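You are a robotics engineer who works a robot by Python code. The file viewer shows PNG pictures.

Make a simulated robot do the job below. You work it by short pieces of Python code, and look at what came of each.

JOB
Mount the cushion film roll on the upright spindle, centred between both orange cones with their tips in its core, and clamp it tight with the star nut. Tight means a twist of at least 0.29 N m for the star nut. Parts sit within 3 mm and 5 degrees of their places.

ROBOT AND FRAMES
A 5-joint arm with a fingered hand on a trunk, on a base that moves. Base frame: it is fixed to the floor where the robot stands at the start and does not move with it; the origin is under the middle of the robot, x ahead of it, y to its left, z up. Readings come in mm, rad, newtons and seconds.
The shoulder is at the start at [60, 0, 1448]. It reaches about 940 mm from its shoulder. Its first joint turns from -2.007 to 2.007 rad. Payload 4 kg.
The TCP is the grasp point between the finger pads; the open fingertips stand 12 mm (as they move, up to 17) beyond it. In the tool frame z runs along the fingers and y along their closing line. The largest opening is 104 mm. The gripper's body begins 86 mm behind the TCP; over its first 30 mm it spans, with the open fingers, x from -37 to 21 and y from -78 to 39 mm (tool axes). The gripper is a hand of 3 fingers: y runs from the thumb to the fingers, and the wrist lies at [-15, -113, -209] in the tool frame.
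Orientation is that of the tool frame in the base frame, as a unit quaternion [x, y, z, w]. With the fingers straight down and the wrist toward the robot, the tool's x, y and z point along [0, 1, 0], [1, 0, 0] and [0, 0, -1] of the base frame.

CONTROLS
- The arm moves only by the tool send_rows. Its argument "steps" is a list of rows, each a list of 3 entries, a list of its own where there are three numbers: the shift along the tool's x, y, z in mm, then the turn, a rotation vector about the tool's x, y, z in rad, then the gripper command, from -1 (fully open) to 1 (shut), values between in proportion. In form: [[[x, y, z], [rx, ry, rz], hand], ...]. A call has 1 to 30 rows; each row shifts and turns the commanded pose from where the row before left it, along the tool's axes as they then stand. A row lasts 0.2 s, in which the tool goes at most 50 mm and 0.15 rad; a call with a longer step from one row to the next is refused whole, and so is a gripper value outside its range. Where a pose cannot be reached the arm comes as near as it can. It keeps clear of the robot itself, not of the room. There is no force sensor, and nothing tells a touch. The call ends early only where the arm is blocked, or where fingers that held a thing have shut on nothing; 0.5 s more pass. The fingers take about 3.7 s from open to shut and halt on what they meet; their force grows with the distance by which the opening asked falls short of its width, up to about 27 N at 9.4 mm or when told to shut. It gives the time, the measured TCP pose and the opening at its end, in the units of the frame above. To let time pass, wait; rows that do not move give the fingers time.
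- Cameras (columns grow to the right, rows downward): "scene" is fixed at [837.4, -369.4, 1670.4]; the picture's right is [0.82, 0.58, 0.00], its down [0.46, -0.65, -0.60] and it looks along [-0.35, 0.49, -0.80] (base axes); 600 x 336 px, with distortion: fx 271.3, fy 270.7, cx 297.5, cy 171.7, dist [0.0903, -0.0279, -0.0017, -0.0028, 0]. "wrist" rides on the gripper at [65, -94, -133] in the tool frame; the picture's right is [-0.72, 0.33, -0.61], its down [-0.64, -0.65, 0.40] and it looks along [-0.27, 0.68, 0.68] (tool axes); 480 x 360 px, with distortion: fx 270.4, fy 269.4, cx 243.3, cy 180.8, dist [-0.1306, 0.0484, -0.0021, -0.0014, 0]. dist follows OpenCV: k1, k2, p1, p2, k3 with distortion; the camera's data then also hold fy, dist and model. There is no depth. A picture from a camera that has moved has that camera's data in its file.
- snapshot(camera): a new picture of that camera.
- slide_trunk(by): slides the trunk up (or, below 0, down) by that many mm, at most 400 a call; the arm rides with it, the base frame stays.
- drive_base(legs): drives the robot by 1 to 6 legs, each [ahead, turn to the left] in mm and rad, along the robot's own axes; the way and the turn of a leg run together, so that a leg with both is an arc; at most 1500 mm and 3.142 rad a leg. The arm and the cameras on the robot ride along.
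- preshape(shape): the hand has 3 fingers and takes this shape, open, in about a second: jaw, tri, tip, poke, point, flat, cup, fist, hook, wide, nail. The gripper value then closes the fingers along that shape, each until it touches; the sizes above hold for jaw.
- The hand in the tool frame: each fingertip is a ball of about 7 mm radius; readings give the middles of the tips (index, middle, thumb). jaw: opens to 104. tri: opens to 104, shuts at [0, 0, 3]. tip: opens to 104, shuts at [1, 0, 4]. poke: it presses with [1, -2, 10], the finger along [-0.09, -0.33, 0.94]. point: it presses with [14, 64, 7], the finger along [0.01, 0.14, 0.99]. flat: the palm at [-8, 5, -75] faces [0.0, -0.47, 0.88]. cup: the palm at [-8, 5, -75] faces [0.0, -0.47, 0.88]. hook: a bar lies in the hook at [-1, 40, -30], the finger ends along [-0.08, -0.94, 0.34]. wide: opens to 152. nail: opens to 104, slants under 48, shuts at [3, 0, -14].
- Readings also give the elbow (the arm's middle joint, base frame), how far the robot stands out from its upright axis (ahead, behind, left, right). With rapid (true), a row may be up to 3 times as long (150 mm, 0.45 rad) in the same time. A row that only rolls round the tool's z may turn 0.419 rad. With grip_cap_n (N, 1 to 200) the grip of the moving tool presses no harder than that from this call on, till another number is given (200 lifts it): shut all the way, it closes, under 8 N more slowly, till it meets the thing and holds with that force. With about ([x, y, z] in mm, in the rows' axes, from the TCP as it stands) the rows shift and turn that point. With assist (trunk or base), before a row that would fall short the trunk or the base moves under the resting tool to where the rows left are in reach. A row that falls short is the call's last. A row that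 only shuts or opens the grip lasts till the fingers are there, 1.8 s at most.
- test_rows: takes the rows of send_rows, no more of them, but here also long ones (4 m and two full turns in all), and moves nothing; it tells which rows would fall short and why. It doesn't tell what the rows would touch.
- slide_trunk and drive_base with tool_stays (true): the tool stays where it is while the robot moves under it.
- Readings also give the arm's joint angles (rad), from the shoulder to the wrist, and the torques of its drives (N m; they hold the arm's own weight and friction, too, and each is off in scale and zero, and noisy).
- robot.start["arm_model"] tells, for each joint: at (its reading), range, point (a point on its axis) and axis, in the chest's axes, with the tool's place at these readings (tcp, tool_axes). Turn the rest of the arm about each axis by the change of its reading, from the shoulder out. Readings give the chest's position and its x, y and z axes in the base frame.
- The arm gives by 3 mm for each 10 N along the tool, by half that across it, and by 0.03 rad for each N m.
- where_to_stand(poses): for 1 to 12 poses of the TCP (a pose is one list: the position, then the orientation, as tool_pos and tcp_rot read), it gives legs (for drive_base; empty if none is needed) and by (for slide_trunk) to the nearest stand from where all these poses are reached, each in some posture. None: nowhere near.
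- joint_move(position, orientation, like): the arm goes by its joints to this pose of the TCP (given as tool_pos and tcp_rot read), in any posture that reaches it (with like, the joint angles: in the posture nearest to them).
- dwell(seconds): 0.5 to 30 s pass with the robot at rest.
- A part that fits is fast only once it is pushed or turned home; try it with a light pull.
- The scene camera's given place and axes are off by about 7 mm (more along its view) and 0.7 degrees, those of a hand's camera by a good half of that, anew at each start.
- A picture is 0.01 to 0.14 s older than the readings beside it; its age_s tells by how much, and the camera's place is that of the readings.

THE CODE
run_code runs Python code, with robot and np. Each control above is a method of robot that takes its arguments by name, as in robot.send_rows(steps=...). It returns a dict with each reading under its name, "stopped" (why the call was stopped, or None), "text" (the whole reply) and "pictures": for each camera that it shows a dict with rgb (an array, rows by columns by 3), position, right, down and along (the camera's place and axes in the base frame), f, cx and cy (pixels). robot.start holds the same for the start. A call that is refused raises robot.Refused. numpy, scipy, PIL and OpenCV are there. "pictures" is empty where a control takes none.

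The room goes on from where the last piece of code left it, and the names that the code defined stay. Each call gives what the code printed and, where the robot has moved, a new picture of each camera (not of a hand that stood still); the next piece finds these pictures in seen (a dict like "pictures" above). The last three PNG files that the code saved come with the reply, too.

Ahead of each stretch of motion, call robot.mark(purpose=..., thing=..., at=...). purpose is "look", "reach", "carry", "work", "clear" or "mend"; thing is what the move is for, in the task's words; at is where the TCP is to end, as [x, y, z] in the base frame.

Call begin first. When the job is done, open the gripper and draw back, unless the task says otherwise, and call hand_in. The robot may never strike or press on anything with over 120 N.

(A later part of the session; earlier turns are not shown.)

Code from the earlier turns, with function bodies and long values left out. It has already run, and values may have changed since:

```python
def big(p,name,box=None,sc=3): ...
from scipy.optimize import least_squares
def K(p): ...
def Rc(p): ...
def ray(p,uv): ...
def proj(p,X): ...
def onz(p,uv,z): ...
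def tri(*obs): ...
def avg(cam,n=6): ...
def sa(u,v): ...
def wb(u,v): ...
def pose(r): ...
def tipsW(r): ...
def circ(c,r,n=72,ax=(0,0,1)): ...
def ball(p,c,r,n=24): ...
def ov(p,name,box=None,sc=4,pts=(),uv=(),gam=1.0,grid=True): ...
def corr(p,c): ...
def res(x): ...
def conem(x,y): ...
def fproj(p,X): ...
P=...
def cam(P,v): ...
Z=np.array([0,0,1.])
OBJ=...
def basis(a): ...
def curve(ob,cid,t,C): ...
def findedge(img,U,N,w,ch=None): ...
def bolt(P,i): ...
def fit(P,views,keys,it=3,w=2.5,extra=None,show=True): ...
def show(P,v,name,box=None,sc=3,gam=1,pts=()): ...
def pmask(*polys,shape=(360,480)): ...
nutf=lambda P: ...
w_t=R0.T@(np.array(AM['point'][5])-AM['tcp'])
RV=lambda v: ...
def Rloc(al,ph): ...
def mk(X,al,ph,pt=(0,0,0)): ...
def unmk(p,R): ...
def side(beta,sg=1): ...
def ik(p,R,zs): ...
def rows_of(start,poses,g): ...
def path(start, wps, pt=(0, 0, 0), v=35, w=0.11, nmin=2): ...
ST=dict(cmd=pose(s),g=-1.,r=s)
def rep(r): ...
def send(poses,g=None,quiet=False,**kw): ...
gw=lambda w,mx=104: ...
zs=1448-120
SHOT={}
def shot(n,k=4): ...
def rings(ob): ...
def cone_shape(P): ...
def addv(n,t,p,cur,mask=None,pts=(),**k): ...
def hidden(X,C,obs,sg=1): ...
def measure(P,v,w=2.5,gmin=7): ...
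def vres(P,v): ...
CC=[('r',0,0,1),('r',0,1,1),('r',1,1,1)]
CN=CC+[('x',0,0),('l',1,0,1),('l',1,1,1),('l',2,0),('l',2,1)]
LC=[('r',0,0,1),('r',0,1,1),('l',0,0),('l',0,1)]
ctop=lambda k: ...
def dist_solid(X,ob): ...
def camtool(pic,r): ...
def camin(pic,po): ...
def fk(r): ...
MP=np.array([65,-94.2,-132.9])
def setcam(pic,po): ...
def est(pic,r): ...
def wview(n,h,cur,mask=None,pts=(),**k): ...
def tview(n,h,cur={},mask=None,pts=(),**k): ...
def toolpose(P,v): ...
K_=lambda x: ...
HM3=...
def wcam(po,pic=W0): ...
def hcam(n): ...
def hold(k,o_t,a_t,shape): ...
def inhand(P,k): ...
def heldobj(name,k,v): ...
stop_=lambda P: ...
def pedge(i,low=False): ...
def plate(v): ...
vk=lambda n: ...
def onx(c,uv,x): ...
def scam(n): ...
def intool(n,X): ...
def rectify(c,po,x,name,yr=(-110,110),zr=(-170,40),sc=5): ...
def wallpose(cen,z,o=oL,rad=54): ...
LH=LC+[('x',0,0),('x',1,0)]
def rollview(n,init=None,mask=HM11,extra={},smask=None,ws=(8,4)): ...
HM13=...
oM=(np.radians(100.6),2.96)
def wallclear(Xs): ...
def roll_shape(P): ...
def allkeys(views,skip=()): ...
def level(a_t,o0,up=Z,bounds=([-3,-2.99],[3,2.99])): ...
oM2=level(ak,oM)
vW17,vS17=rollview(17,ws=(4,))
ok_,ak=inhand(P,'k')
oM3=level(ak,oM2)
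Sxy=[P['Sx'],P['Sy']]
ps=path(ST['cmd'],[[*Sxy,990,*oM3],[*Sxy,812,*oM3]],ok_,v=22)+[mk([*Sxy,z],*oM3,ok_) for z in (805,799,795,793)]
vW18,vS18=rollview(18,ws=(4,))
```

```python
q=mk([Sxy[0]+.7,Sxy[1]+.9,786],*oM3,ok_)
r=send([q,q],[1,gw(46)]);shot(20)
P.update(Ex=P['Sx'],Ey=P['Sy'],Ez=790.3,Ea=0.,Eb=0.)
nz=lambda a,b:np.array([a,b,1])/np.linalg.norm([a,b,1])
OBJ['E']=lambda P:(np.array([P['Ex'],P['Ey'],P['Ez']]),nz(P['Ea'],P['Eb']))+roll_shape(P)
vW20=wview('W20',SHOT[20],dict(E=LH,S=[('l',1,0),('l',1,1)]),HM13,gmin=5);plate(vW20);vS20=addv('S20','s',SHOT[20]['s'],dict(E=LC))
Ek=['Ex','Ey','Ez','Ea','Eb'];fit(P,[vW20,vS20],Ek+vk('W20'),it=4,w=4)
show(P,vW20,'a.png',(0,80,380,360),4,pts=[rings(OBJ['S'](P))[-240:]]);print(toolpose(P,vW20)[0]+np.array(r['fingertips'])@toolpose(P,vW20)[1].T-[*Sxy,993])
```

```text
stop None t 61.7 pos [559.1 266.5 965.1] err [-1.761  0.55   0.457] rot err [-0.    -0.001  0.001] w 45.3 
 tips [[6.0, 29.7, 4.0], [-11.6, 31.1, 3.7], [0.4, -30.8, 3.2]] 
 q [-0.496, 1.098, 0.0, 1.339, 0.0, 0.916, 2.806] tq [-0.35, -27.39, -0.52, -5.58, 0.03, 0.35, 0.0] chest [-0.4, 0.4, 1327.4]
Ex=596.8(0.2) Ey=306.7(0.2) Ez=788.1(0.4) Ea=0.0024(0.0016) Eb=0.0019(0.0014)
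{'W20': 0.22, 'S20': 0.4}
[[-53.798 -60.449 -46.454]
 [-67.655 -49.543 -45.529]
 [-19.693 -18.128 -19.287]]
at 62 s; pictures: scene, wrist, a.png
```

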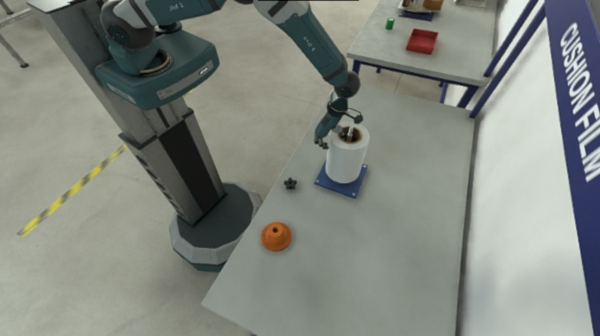

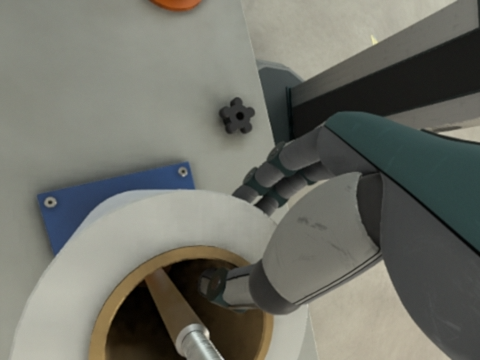

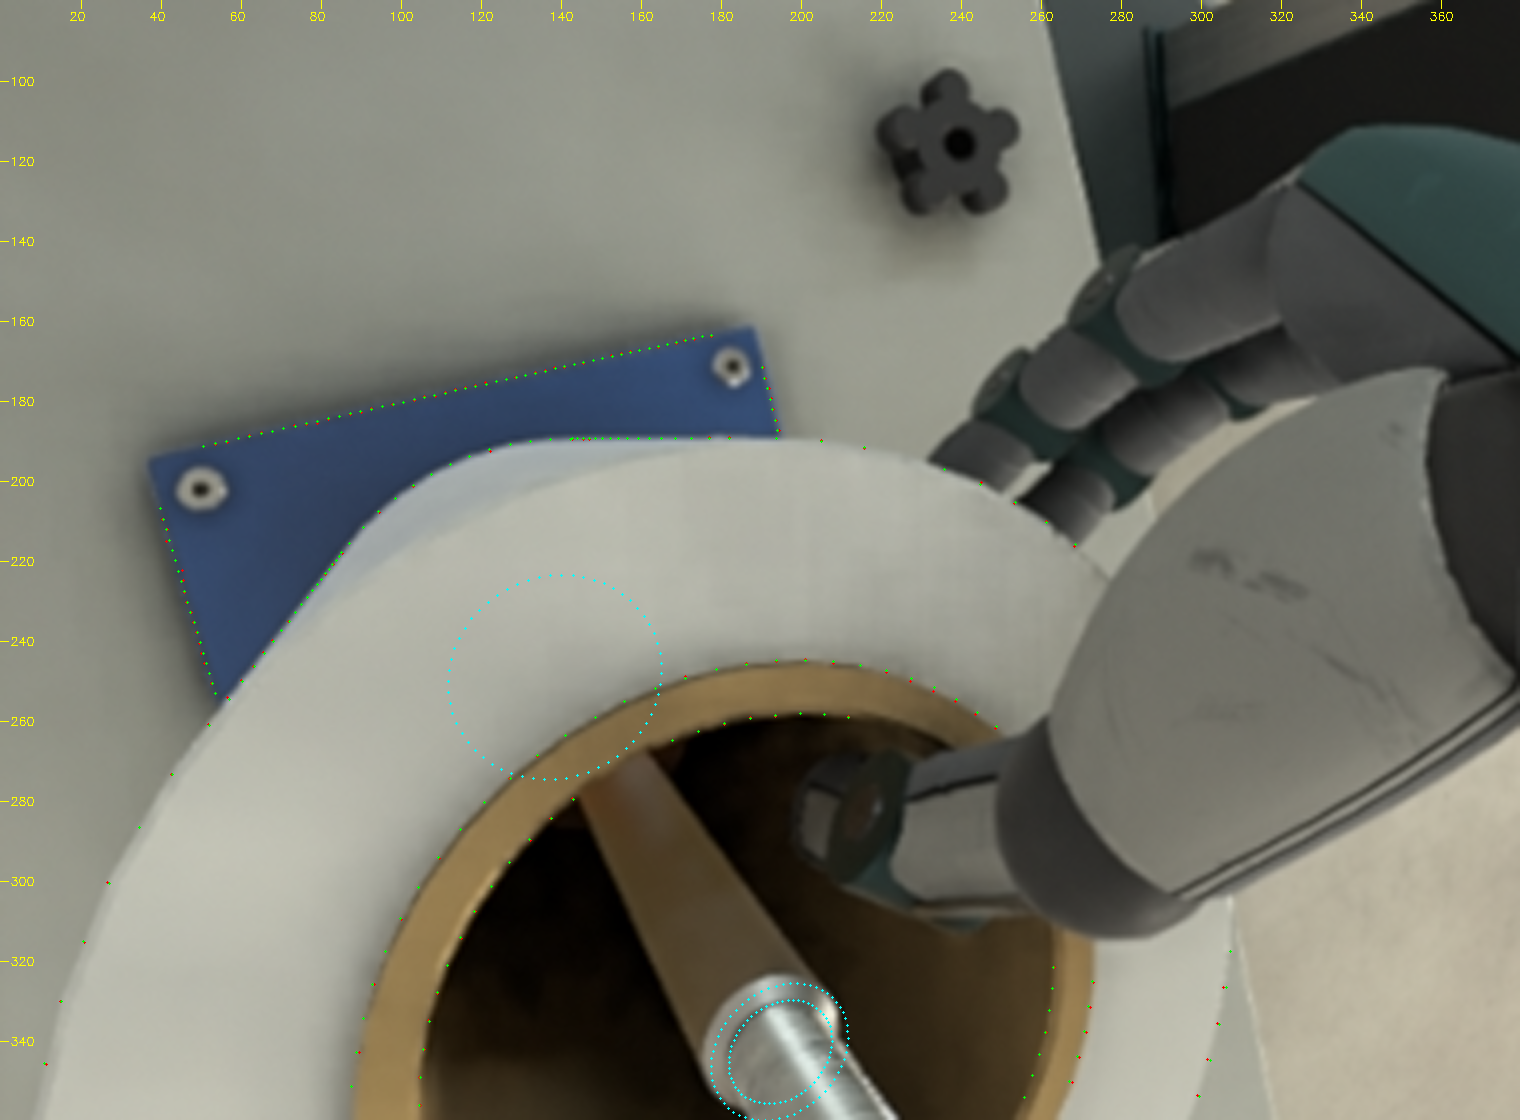

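```python
oA=side(5);ptA=np.array([0,0,3.5]);XA=np.array([P['Ax'],P['Ay'],P['zt']+46]);gA=mk(XA,*oA,ptA)
p,R=ST['cmd'];X=p+R@ptA;u=np.r_[X[:2]-Sxy,0];u/=np.linalg.norm(u)
preA=XA+[0,0,42]-22*gA[1][:,2]
ps=path(ST['cmd'],[[*(X+[0,0,36]),*oM3],[*(X+[0,0,52]+45*u),oM3[0]-.08,oM3[1]-.05],[515,60,940,.85,2.1],[*preA,*oA]],ptA,v=30,w=.13)
I=np.array([ik(*q,zs) for q in ps]);print(len(ps),I.min(0),I.max(0),ik(*gA,zs))
tp=np.array(r['fingertips'])
def clearE(Xs):
    rr=np.linalg.norm(Xs[:,:2]-Sxy,axis=1)
    return min(np.hypot(np.maximum(np.abs(rr-54)-16,0),np.maximum(Xs[:,2]-993,0)).min(),np.hypot(np.maximum(rr-7,0),np.maximum(Xs[:,2]-1032,0)).min())
print(np.array([clearE(tp@R.T+p) for p,R in ps]),np.array([clearE(np.array([MP,w_t,[0,25,-80]])@R.T+p) for p,R in ps]))
gs=np.interp(np.arange(len(ps)),[5,12],[gw(46),gw(76)])
tx=robot.test_rows(steps=rows_of(ST['cmd'],ps+[gA],gs[-1]))['text'];print(tx)
```

```text
20 [358.63    0.762   1.34   -1.844   1.518] [590.558   1.878   2.278   0.958   2.803] [583.35    2.      1.378  -1.737   1.518]
[ 10.141  10.141  28.967  36.431  46.315  63.567  82.688 102.374 122.419 142.389 162.044 181.728 200.625 218.598 235.74  252.167 268.005 283.38  294.147
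 299.478] [ 60.244  76.266 100.664 123.224 142.277 162.062 181.653 201.401 221.459 241.471 261.038 280.581 295.79  306.692 316.91  326.769 336.176 343.891 348.408
 350.387]
every row is in reach
fingertips at the last pose, as now bent (base frame): [[553.0, -98.0, 802.0], [553.0, -100.0, 785.0], [527.0, -43.0, 796.0]]
at 62 s; pictures: scene, wrist
```

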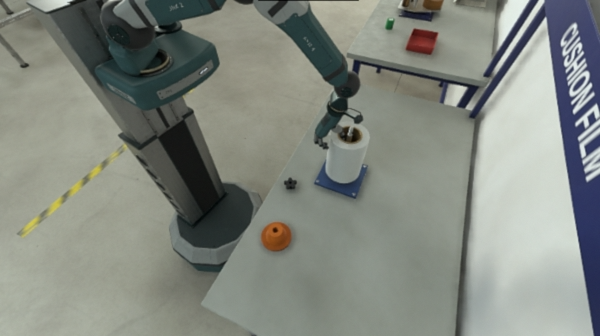

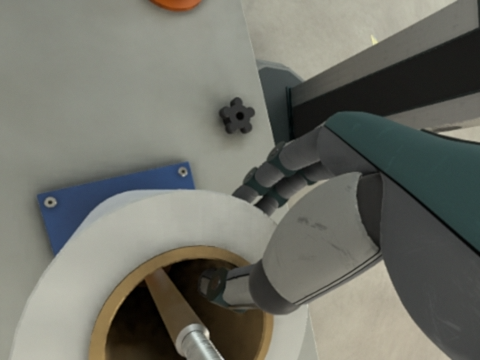

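```python
robot.mark(purpose='reach',thing='upper orange cone',at=gA[0].tolist())
r=send(ps,gs);shot(21)
vW21=wview('W21',SHOT[21],dict(A=CN),HM3,gmin=4)
c=hcam(21);ov(c,'a.png',None,3,[rings(OBJ['A'](P)),rings(OBJ['E'](P))]+[ball(c,t,7) for t in tipsW(r)])
ov(scam(21),'b.png',(160,80,400,280),5,[rings(OBJ['A'](P)),rings(OBJ['E'](P))])
```

```text
stop None t 66.1 pos [516.9 -82.5 839.6] err [-1.39  -0.351 -0.576] rot err [ 0.007 -0.004  0.   ] w 78.0 
 tips [[6.4, 44.7, 4.1], [-10.8, 45.1, 3.2], [0.4, -45.4, 2.9]] 
 q [0.255, 1.878, 0.0, 1.611, 0.0, -1.848, 1.524] tq [0.56, -20.41, -0.78, -0.61, 0.08, -1.25, -0.08] chest [-0.5, 0.1, 1327.4]
at 66 s; pictures: scene, wrist, a.png, b.png
```

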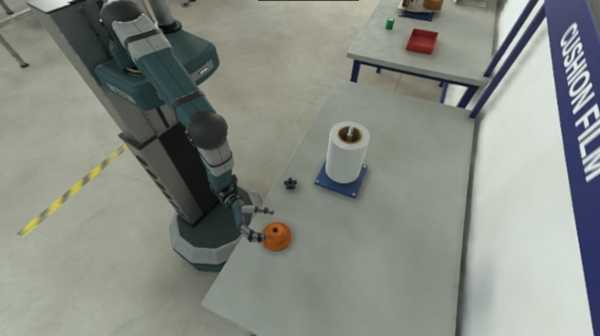

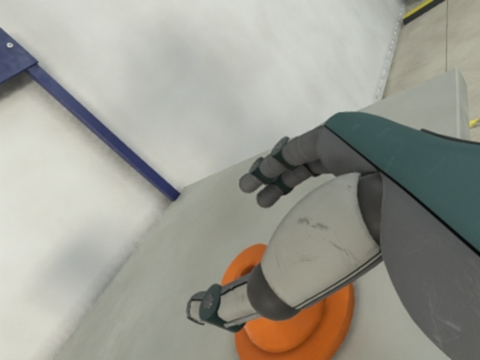

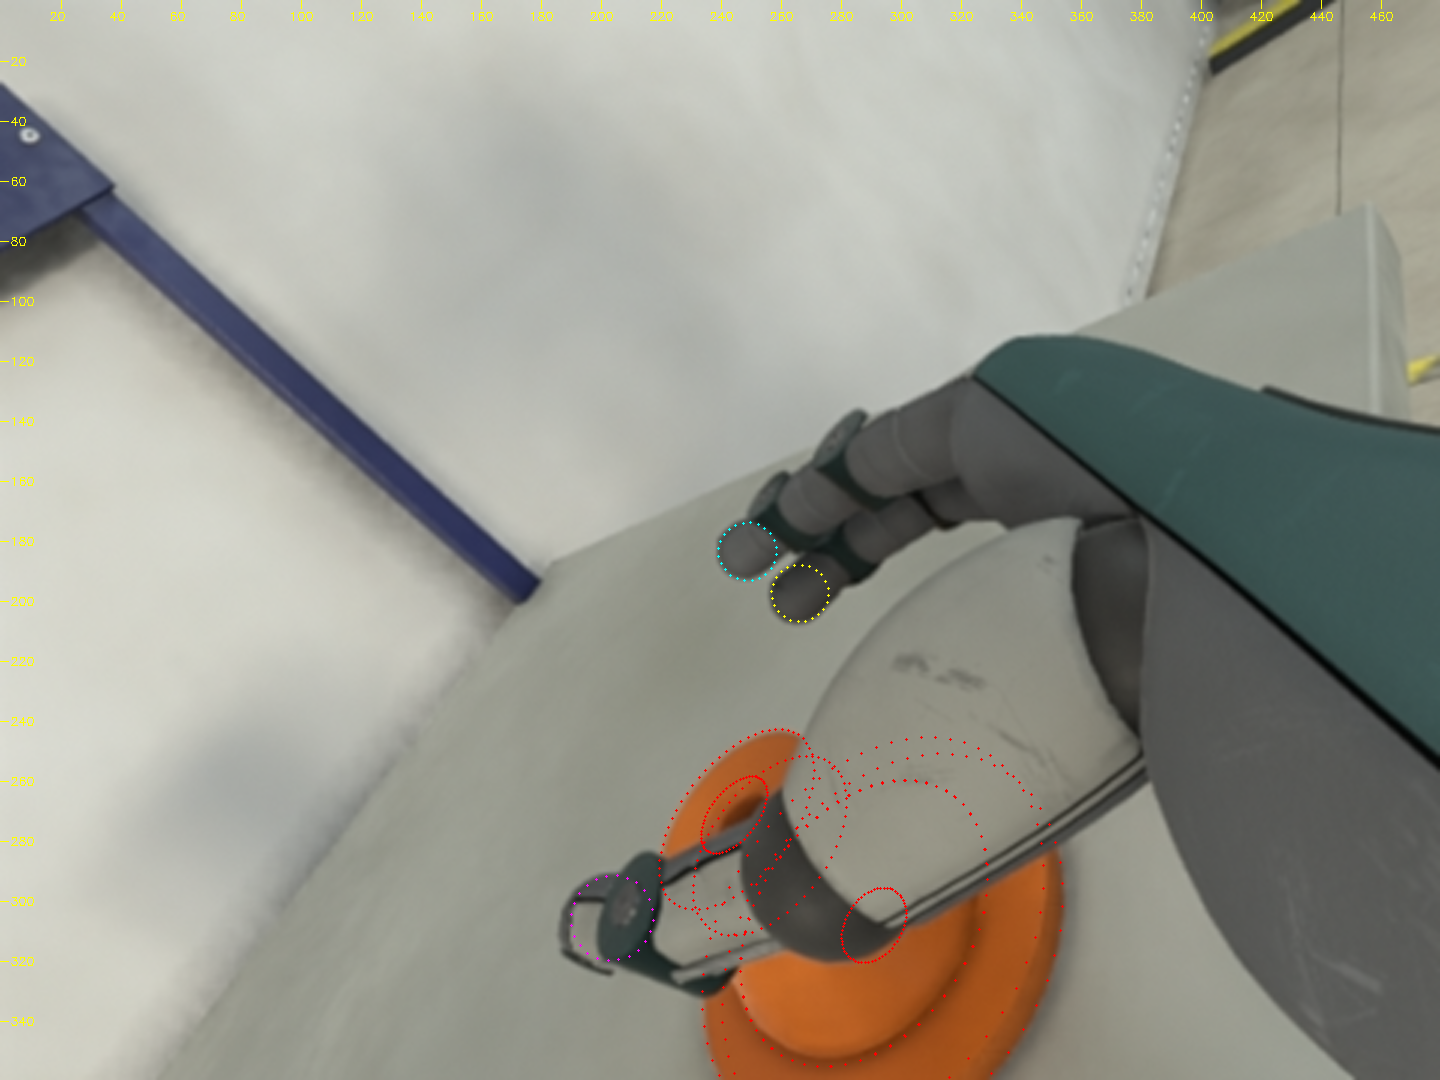

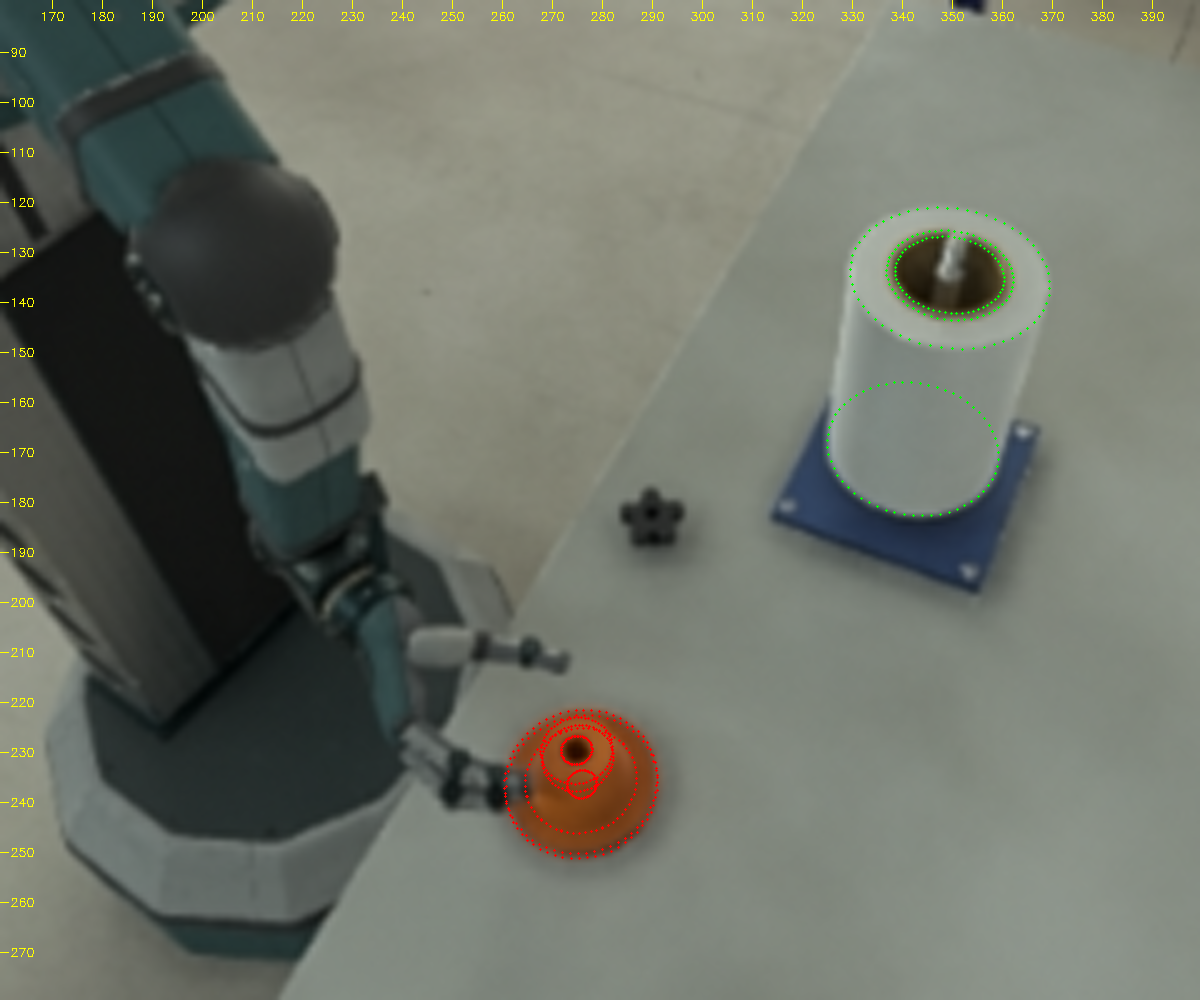

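```python
ptA=np.array([0,.3,2.7]);XA=np.array([P['Ax'],P['Ay'],P['zt']+45.5]);gA=mk(XA,*oA,ptA)
ps=path(ST['cmd'],[[*XA,*oA]],ptA,v=14)
r=send(ps+[gA,gA],list(np.linspace(gw(76),gw(70),len(ps)))+[1,1],grip_cap_n=22);shot(22)
c=hcam(22);ov(c,'a.png',(150,130,380,360),5,[rings(OBJ['A'](P))]+[ball(c,t,7) for t in tipsW(r)]);print(tipsW(r)-OBJ['A'](P)[0])
```

```text
stop None t 69.8 pos [537.7 -71.2 798.6] err [-1.236  1.483  2.912] rot err [ 0.006 -0.002 -0.002] w 47.6 
 tips [[5.8, 28.9, 4.5], [-10.8, 34.8, 3.8], [1.1, -32.9, 3.5]] 
 q [0.225, 1.997, 0.0, 1.382, 0.0, -1.74, 1.524] tq [0.04, -17.34, -0.49, -0.91, 0.05, -0.72, -0.19] chest [-0.6, 0.2, 1327.4]
[[ 12.526 -23.727  53.92 ]
 [ 13.011 -29.889  37.408]
 [-13.97   32.145  49.608]]
at 70 s; pictures: scene, wrist, a.png
```

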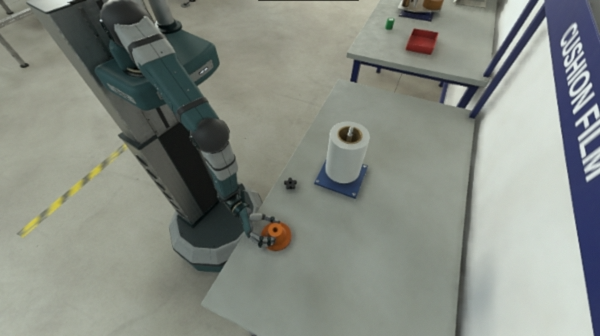

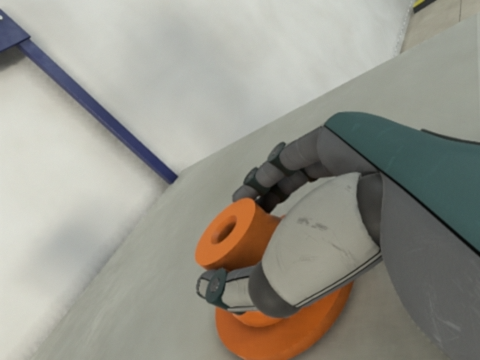

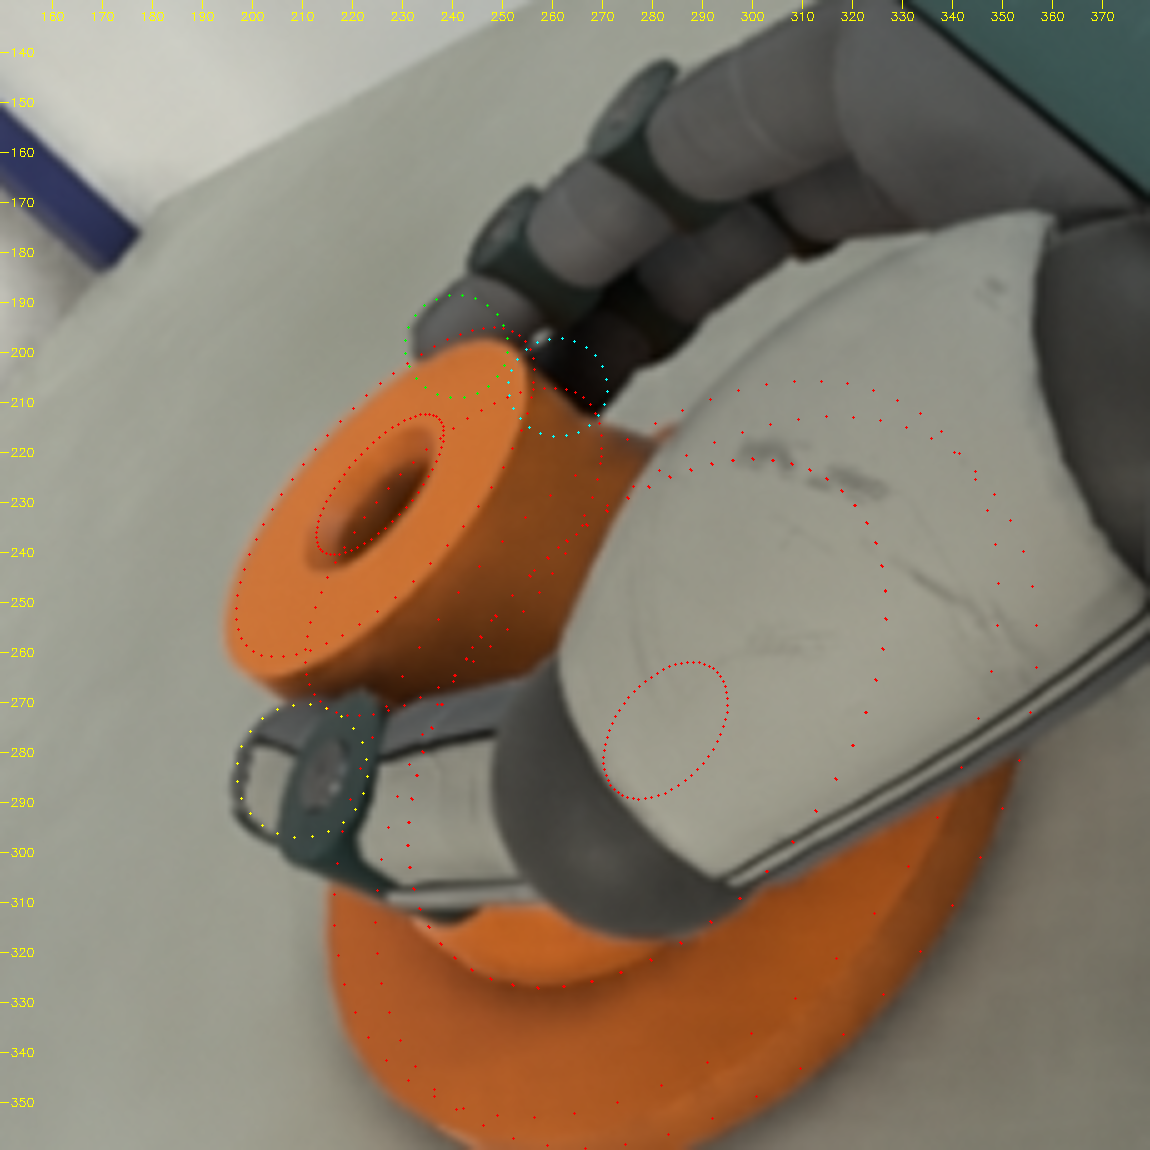

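```python
HM22=pmask([(228,192),(240,170),(285,132),(335,108),(480,138),(480,360),(430,360),(385,268),(300,314),(278,321),(250,314),(240,318),(205,303),(192,292),(195,272),(222,263),(256,260),(268,228),(278,212),(256,200),(250,193),(232,202)])
CN2=CC[:2]+[('r',1,1),('x',0,0),('l',1,0,1),('l',1,1,1),('l',2,0,1),('l',2,1,1)]
gk=['gx','gy','gz','ga','gb']
def coneview(n,extra={},ws=(5,3),scene=None,smask=None):
    v=wview('W%d'%n,SHOT[n],dict({'G%d'%n:CN2},**extra),HM22,gmin=4);heldobj('G%d'%n,'g',v);V=[v]
    for w in ws: fit(P,[v],gk,it=1,w=w,show=False)
    if scene: V.append(addv('S%d'%n,'s',SHOT[n]['s'],{'G%d'%n:scene},smask))
    fit(P,V,gk+vk('W%d'%n),it=3,w=2.5)
    o,a=OBJ['G%d'%n](P)[:2];ot,at=inhand(P,'g');tt=np.array(SHOT[n]['r']['fingertips'])-ot;h=tt@at
    print('flange',o,'axis',a,'tip',o+a*P['H'],'tips h',h,'rad vec',tt-np.outer(h,at),'axis in tool',at)
    return V
po=est(SHOT[22]['w'],r);hold('g',po[1].T@(OBJ['A'](P)[0]-po[0]),po[1].T@Z,cone_shape)
V=coneview(22);show(P,V[0],'a.png',(150,130,380,360),5)
```

```text
gx=-47.2(0.1) gy=-0.9(0.1) gz=7.1(0.2) ga=0.0058(0.0020) gb=-0.0042(0.0020)
{'W22': 0.38}
flange [541.119 -69.552 750.118] axis [-0.007  0.001  1.   ] tip [540.722 -69.47  806.658] tips h [52.803 36.28  48.737] rad vec [[  0.441  30.286   2.057]
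 [  0.299  36.045  -0.102]
 [ -0.208 -31.549   0.698]] axis in tool [ 0.996 -0.009 -0.088]
at 70 s; pictures: a.png
```

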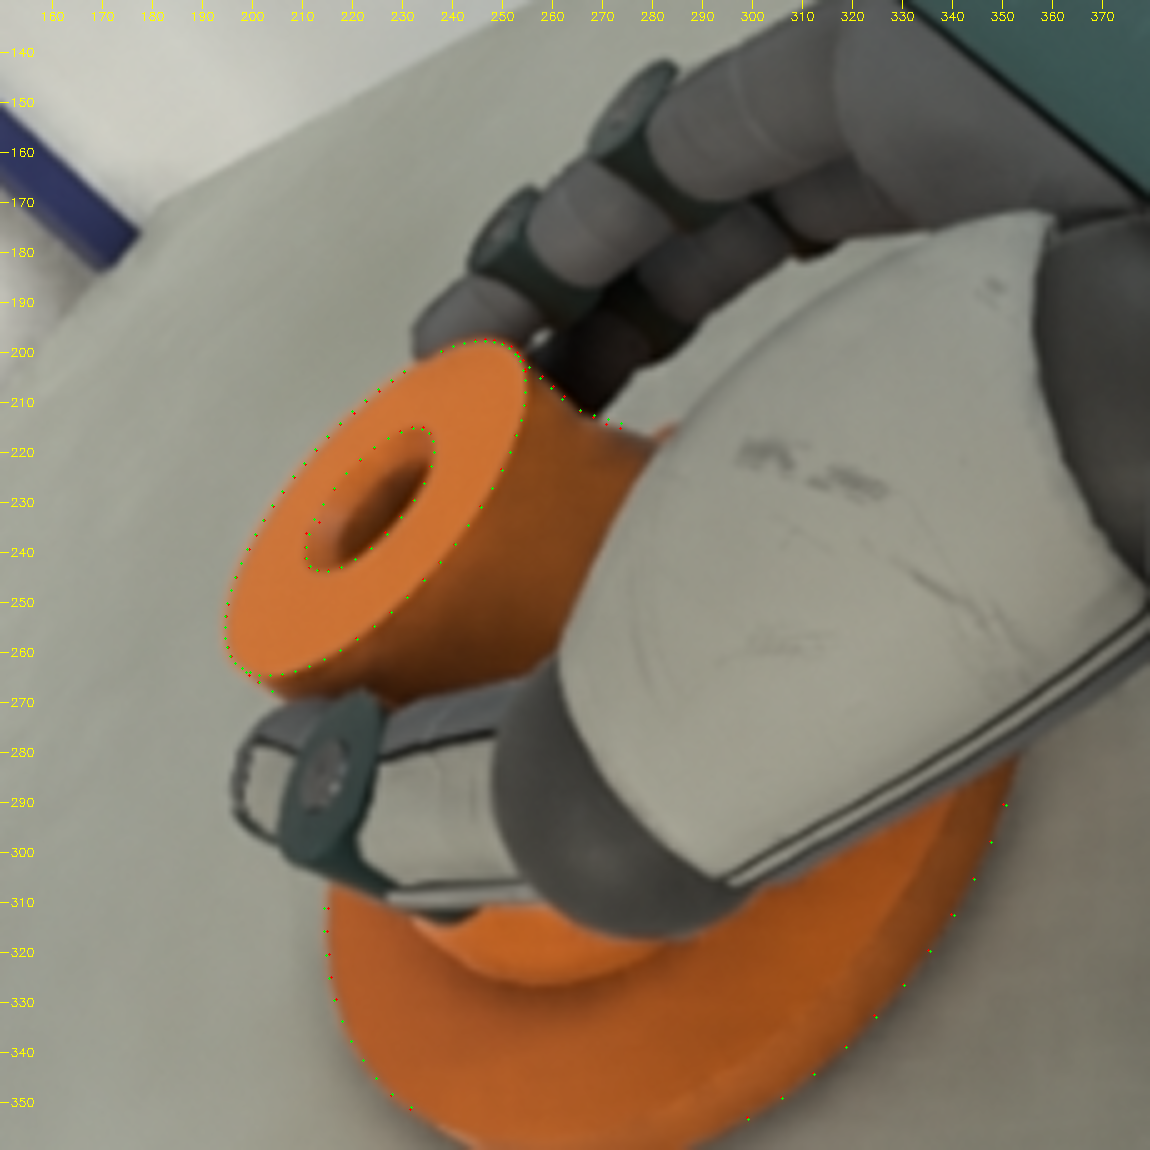

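```python
og,ag=inhand(P,'g');tipA=og+ag*P['H'];oU=level(ag,side(-5,-1),-Z);print(oU,tipA)
p,R=ST['cmd'];X=p+R@tipA
ps=path(ST['cmd'],[[X[0]+2,X[1],X[2]+32,*oA],[575,-40,880,0.03,0.3],[600,50,950,oU[0],-1.15],[600,190,1058,*oU],[*Sxy,1058,*oU]],tipA,v=30,w=.14)
I=np.array([ik(*q,zs) for q in ps]);print(len(ps),I.min(0),I.max(0))
fl=circ(og,55,24,ag);hand=np.array([[13,29,4],[20,35,-36],[24,25,-75],[24,-30,-75],[85,-100,-145],[10,-42,-22]])
print(np.array([(fl@R.T+p)[:,2].min()-750 for p,R in ps]).round(),np.array([clearE(np.vstack([fl,hand])@R.T+p) for p,R in ps]).round(),np.array([(hand@R.T+p)[:,2].min()-750 for p,R in ps]).round())
tx=robot.test_rows(steps=rows_of(ST['cmd'],ps[::2],1))['text'];print(tx)
```

```text
(np.float64(-0.07570362338750666), np.float64(-1.617284148016757)) [ 9.082 -1.418  2.113]
33 [423.979   1.192   1.421  -1.86   -1.617] [574.828   1.968   2.051  -1.609   1.518]
[  8.  29.  40.  40.  39.  38.  39.  41.  45.  50.  58.  69.  80.  93. 106. 120. 135. 151. 169. 187. 207. 230. 258. 286. 312. 335. 354. 364. 365. 365. 365.
 365. 365.] [256. 256. 260. 265. 272. 278. 277. 267. 259. 251. 245. 239. 235. 232. 228. 214. 200. 187. 174. 160. 146. 130. 113.  95.  78.  64.  56.  52.  46.  31.  23.
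  26.  33.] [ 68.  89. 104. 107. 108. 108. 108. 109. 109. 111. 114. 118. 123. 127. 131. 133. 127. 121. 117. 115. 117. 123. 139. 157. 176. 194. 210. 218. 219. 219. 219.
 219. 219.]
every row is in reach
fingertips at the last pose, as now bent (base frame): [[600.0, 337.0, 1062.0], [599.0, 343.0, 1079.0], [595.0, 275.0, 1066.0]]
at 70 s; pictures: scene, wrist
```

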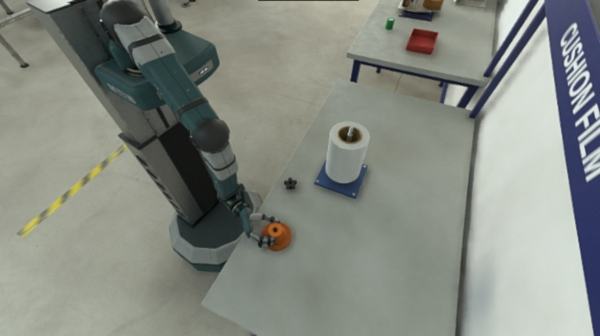

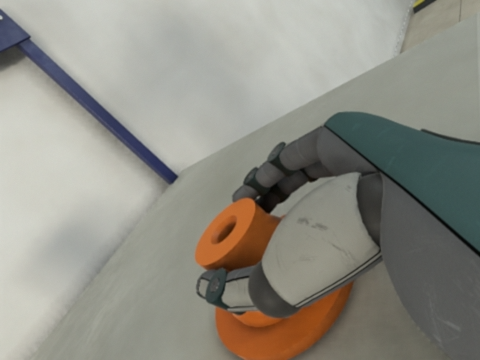

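```python
ps=path(ST['cmd'],[[X[0]+2,X[1],X[2]+30,oA[0],oA[1]-.15],[575,-40,885,0.03,0.3],[600,50,955,oU[0],-.95],[600,190,1056,oU[0],oU[1]+.1],[Sxy[0],Sxy[1]-18,1054,*oU],[*Sxy,1045,*oU]],tipA,v=34,w=.146)
print(len(ps),min((fl@R.T+p)[:,2].min()-750 for p,R in ps),np.array([clearE(np.vstack([fl,hand])@R.T+p) for p,R in ps]).round()[-8:])
robot.mark(purpose='carry',thing='upper orange cone',at=mk([*Sxy,1015],*oU,tipA)[0].tolist())
r=send(ps,1);shot(23)
V=coneview(23,dict(E=LC,S=[('l',2,0),('l',2,1)]),scene=[('r',0,0,1),('x',1,0)])
show(P,V[0],'a.png',(60,100,380,360),4,pts=[rings(OBJ['S'](P))[-240:]]);show(P,V[1],'b.png',(290,70,400,170),9,pts=[rings(OBJ['S'](P))[-60:]]);print(stop_(P))
```

```text
28 6.821704270109308 [78. 65. 57. 50. 34. 19. 21. 25.]
stop None t 75.9 pos [ 595.1  307.4 1052.8] err [-0.326 -0.329 -1.072] rot err [ 0.003 -0.003 -0.   ] w 46.4 
 tips [[5.8, 28.9, 4.5], [-10.8, 34.8, 3.8], [-1.1, -33.4, 3.6]] 
 q [-0.579, 1.243, 0.0, 1.873, 0.0, -1.625, -1.616] tq [-0.46, -25.92, -0.82, -3.09, 0.06, -1.97, -0.08] chest [-0.3, 0.4, 1327.4]
gx=-47.8(0.1) gy=0.1(0.1) gz=7.9(0.2) ga=0.0199(0.0021) gb=-0.0239(0.0020)
{'W23': 0.42, 'S23': 0.42}
flange [ 598.975  307.548 1101.067] axis [-0.013 -0.015 -1.   ] tip [ 598.261  306.686 1044.537] tips h [52.839 36.238 47.825] rad vec [[  1.066  30.307   2.016]
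 [  0.974  35.739  -0.381]
 [ -0.849 -32.134   0.604]] axis in tool [ 0.994 -0.028 -0.102]
[ 598.236  306.194 1031.123]
at 76 s; pictures: scene, wrist, a.png, b.png
```

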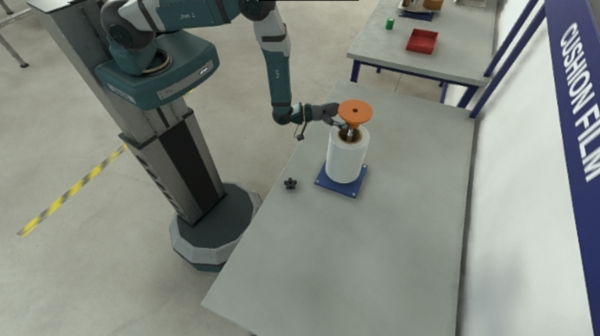

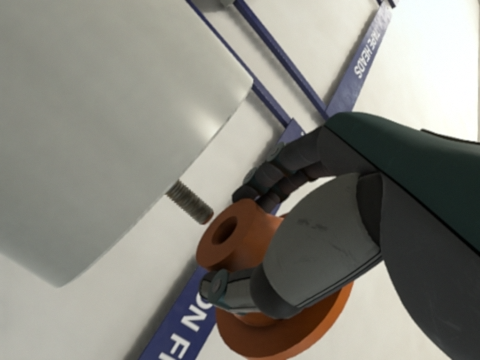

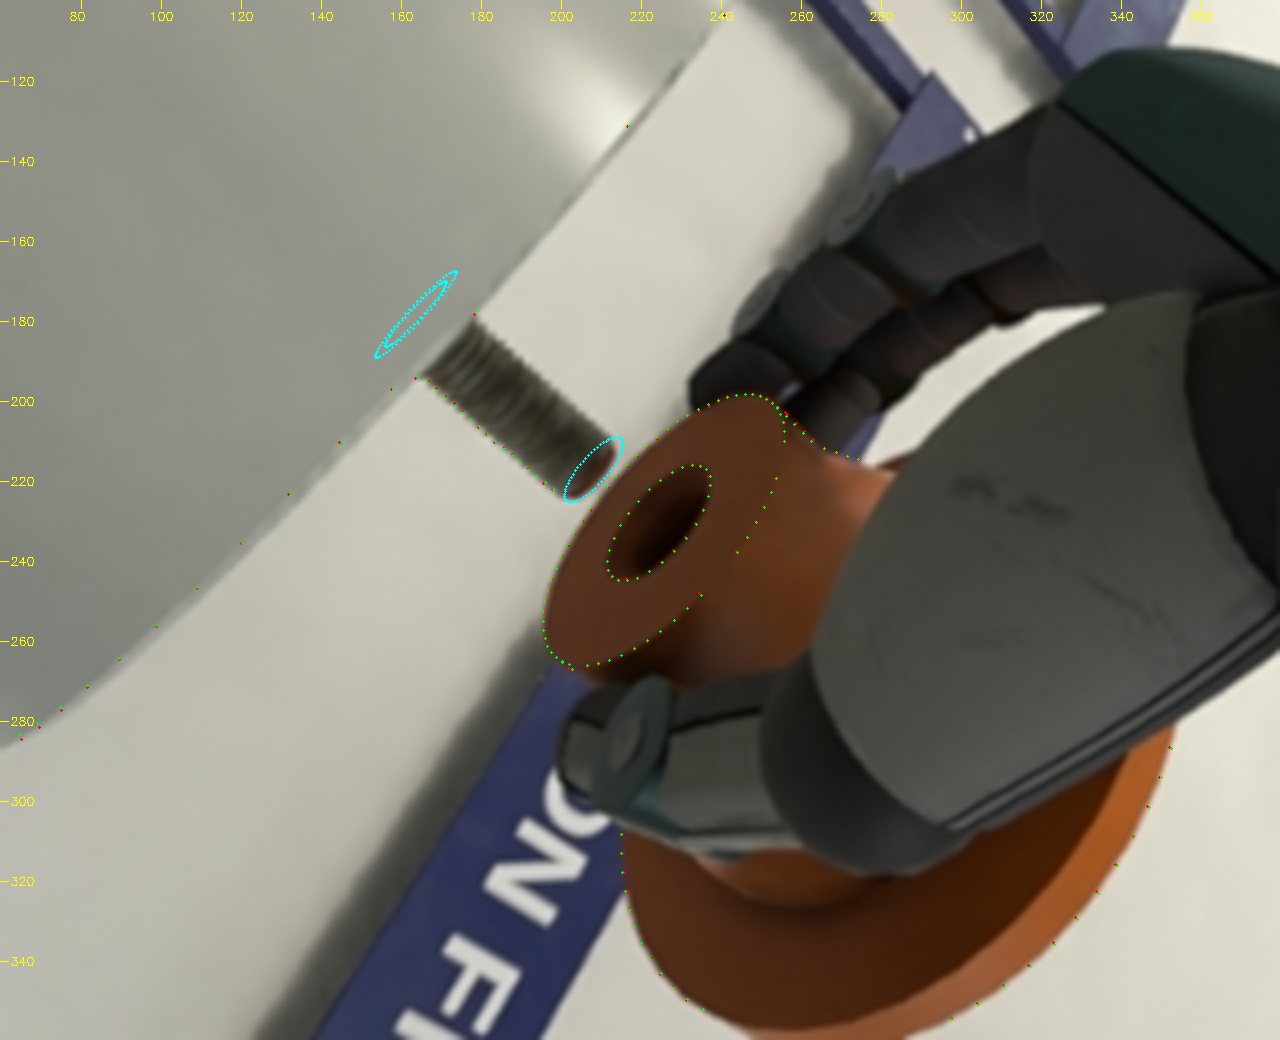

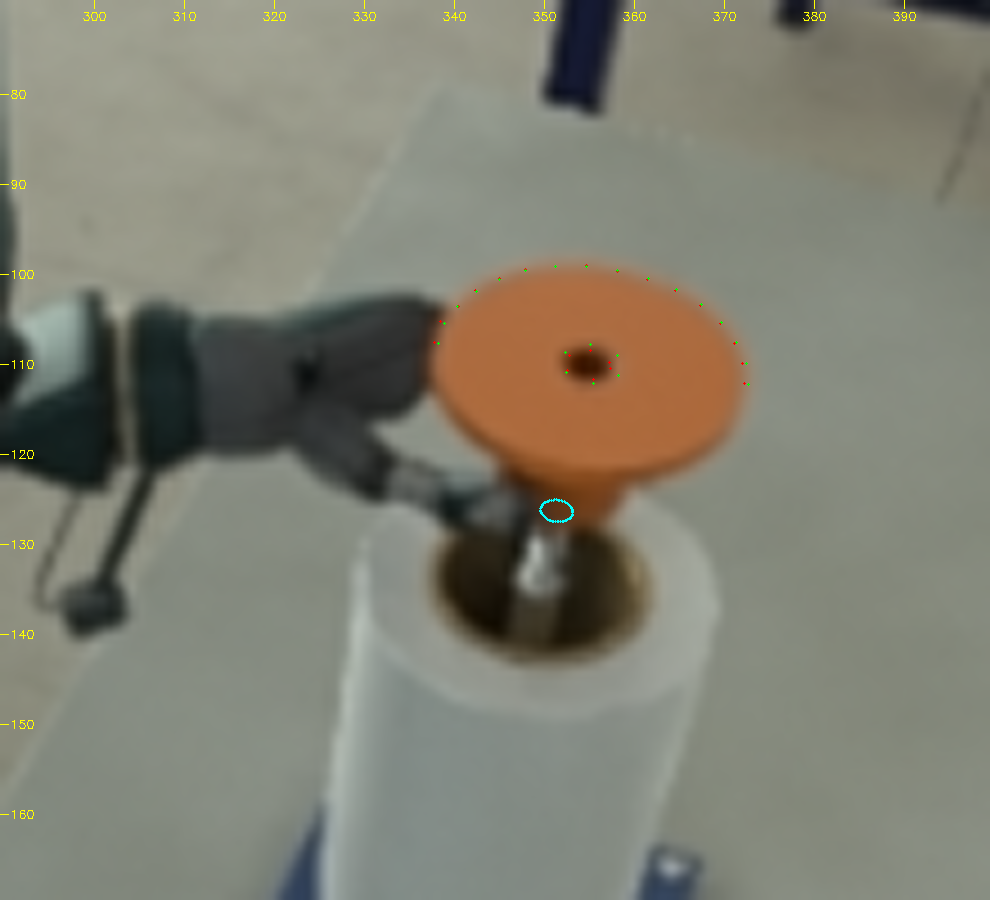

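```python
p,R=ST['cmd'];X=p+R@tipA+[.3,-.6,0]
r=send([mk(X-[0,0,d],*oU,tipA) for d in (3,8,14,20,25,28)],1);shot(24)
V=coneview(24,dict(E=LC),scene=[('r',0,0,1),('x',1,0)])
show(P,V[0],'a.png',(60,60,420,360),3,pts=[rings(OBJ['S'](P))[-240:]]);show(P,V[1],'b.png',(290,70,400,170),9,pts=[rings(OBJ['S'](P))[-60:]])
```

```text
stop None t 77.4 pos [ 594.9  306.6 1026.4] err [-0.828 -0.532  0.528] rot err [ 0.003 -0.002  0.001] w 46.4 
 tips [[5.8, 28.9, 4.5], [-10.8, 34.8, 3.8], [-0.4, -32.3, 2.5]] 
 q [-0.579, 1.321, 0.0, 1.808, 0.0, -1.639, -1.616] tq [-0.41, -25.41, -0.76, -3.35, 0.07, -1.72, -0.06] chest [-0.3, 0.5, 1327.4]
gx=-47.8(0.2) gy=-0.3(0.1) gz=8.1(0.2) ga=0.0192(0.0033) gb=-0.0176(0.0044)
{'W24': 0.21, 'S24': 0.44}
flange [ 598.628  306.132 1075.314] axis [-0.012 -0.008 -1.   ] tip [ 597.955  305.687 1018.779] tips h [53.085 36.517 48.461] rad vec [[  0.851  30.321   1.797]
 [  0.729  35.858  -0.587]
 [ -0.751 -30.98   -0.673]] axis in tool [ 0.995 -0.022 -0.102]
at 77 s; pictures: scene, wrist, a.png, b.png
```

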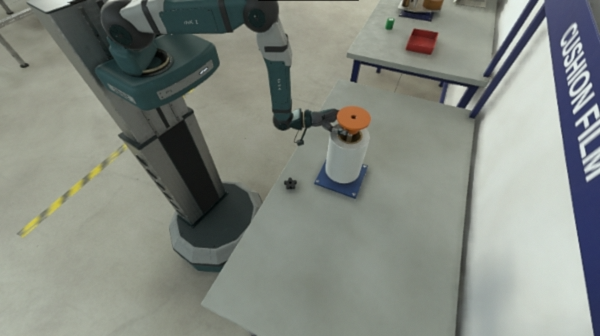

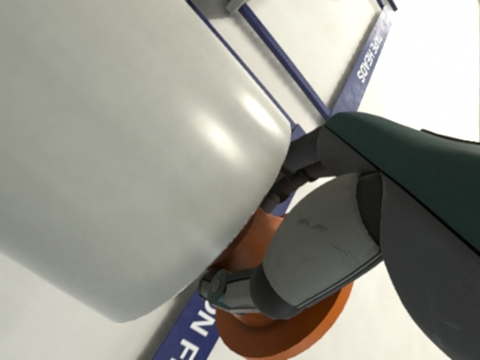

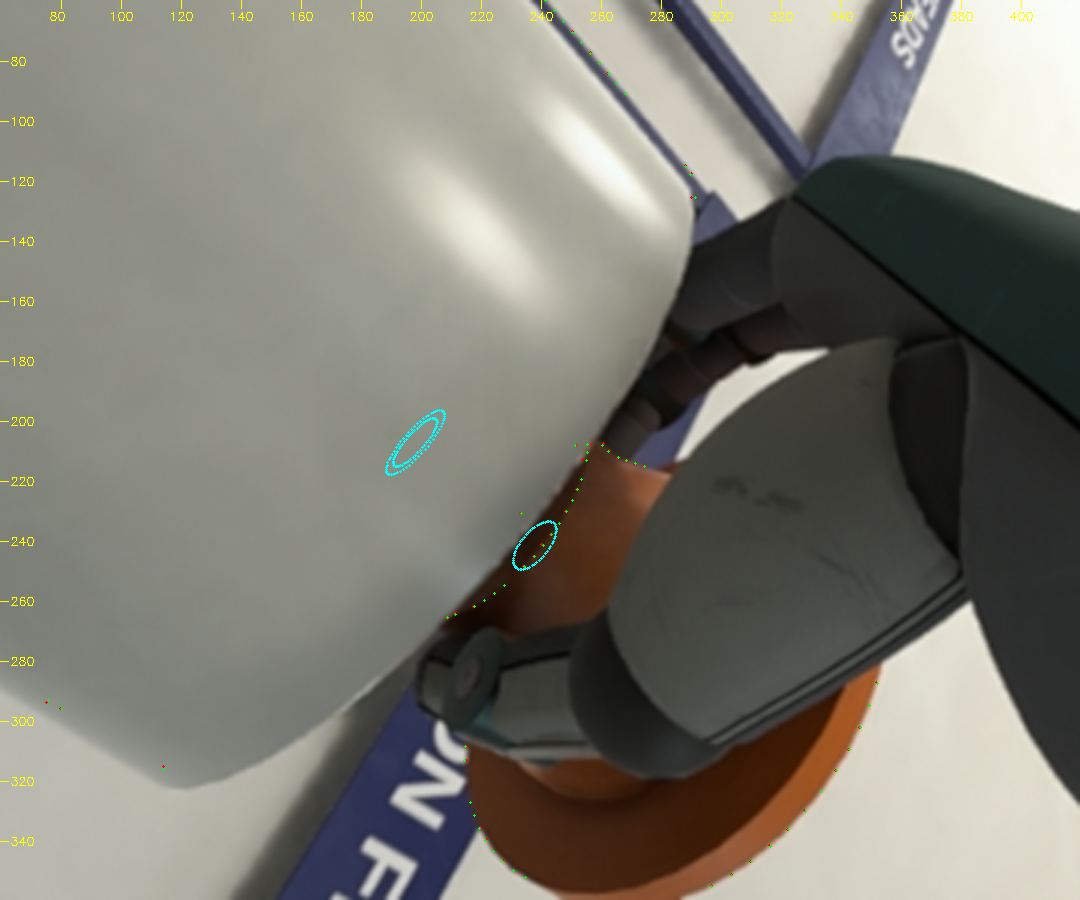

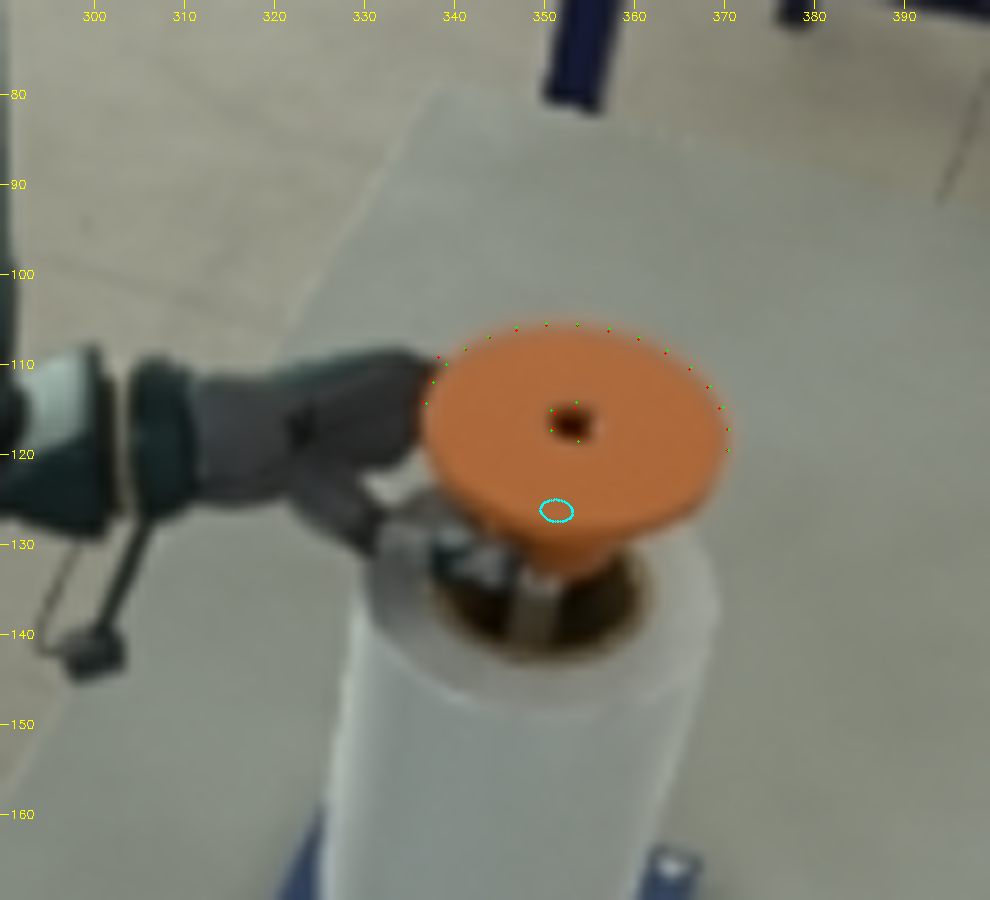

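```python
p,R=ST['cmd'];ptU=np.array([0,0,3.]);X=p+R@ptU;print(X)
seq=[(3,-3.5,None),(4,-3,54),(5,-2,60),(6.5,0,66),(8.5,2.5,72),(10.5,4,77),(11.5,5,81)]
ps=[mk(X-[0,0,d],*side(b,-1),ptU) for d,b,w in seq]
r=send(ps,[1 if w is None else gw(w) for d,b,w in seq]);shot(25)
ov(hcam(25),'a.png',(60,60,420,360),3,[rings(OBJ['S'](P))[-240:]],gam=.8);ov(scam(25),'b.png',(290,70,400,170),9,[rings(OBJ['S'](P))[-60:]]+[circ([*Sxy,z],55) for z in (1040,)])
```

```text
[ 598.709  306.926 1026.137]
stop None t 79.3 pos [ 593.3  308.2 1016.6] err [-2.428  1.061  1.702] rot err [0.001 0.    0.005] w 82.0 
 tips [[6.4, 45.4, 4.2], [-10.4, 58.0, 2.7], [1.2, -44.9, 2.9]] 
 q [-0.579, 1.243, 0.0, 1.869, 0.0, -1.473, -1.517] tq [0.3, -25.42, -0.62, -3.37, 0.04, -1.75, -0.03] chest [-0.4, 0.4, 1327.3]
at 79 s; pictures: scene, wrist, a.png, b.png
```

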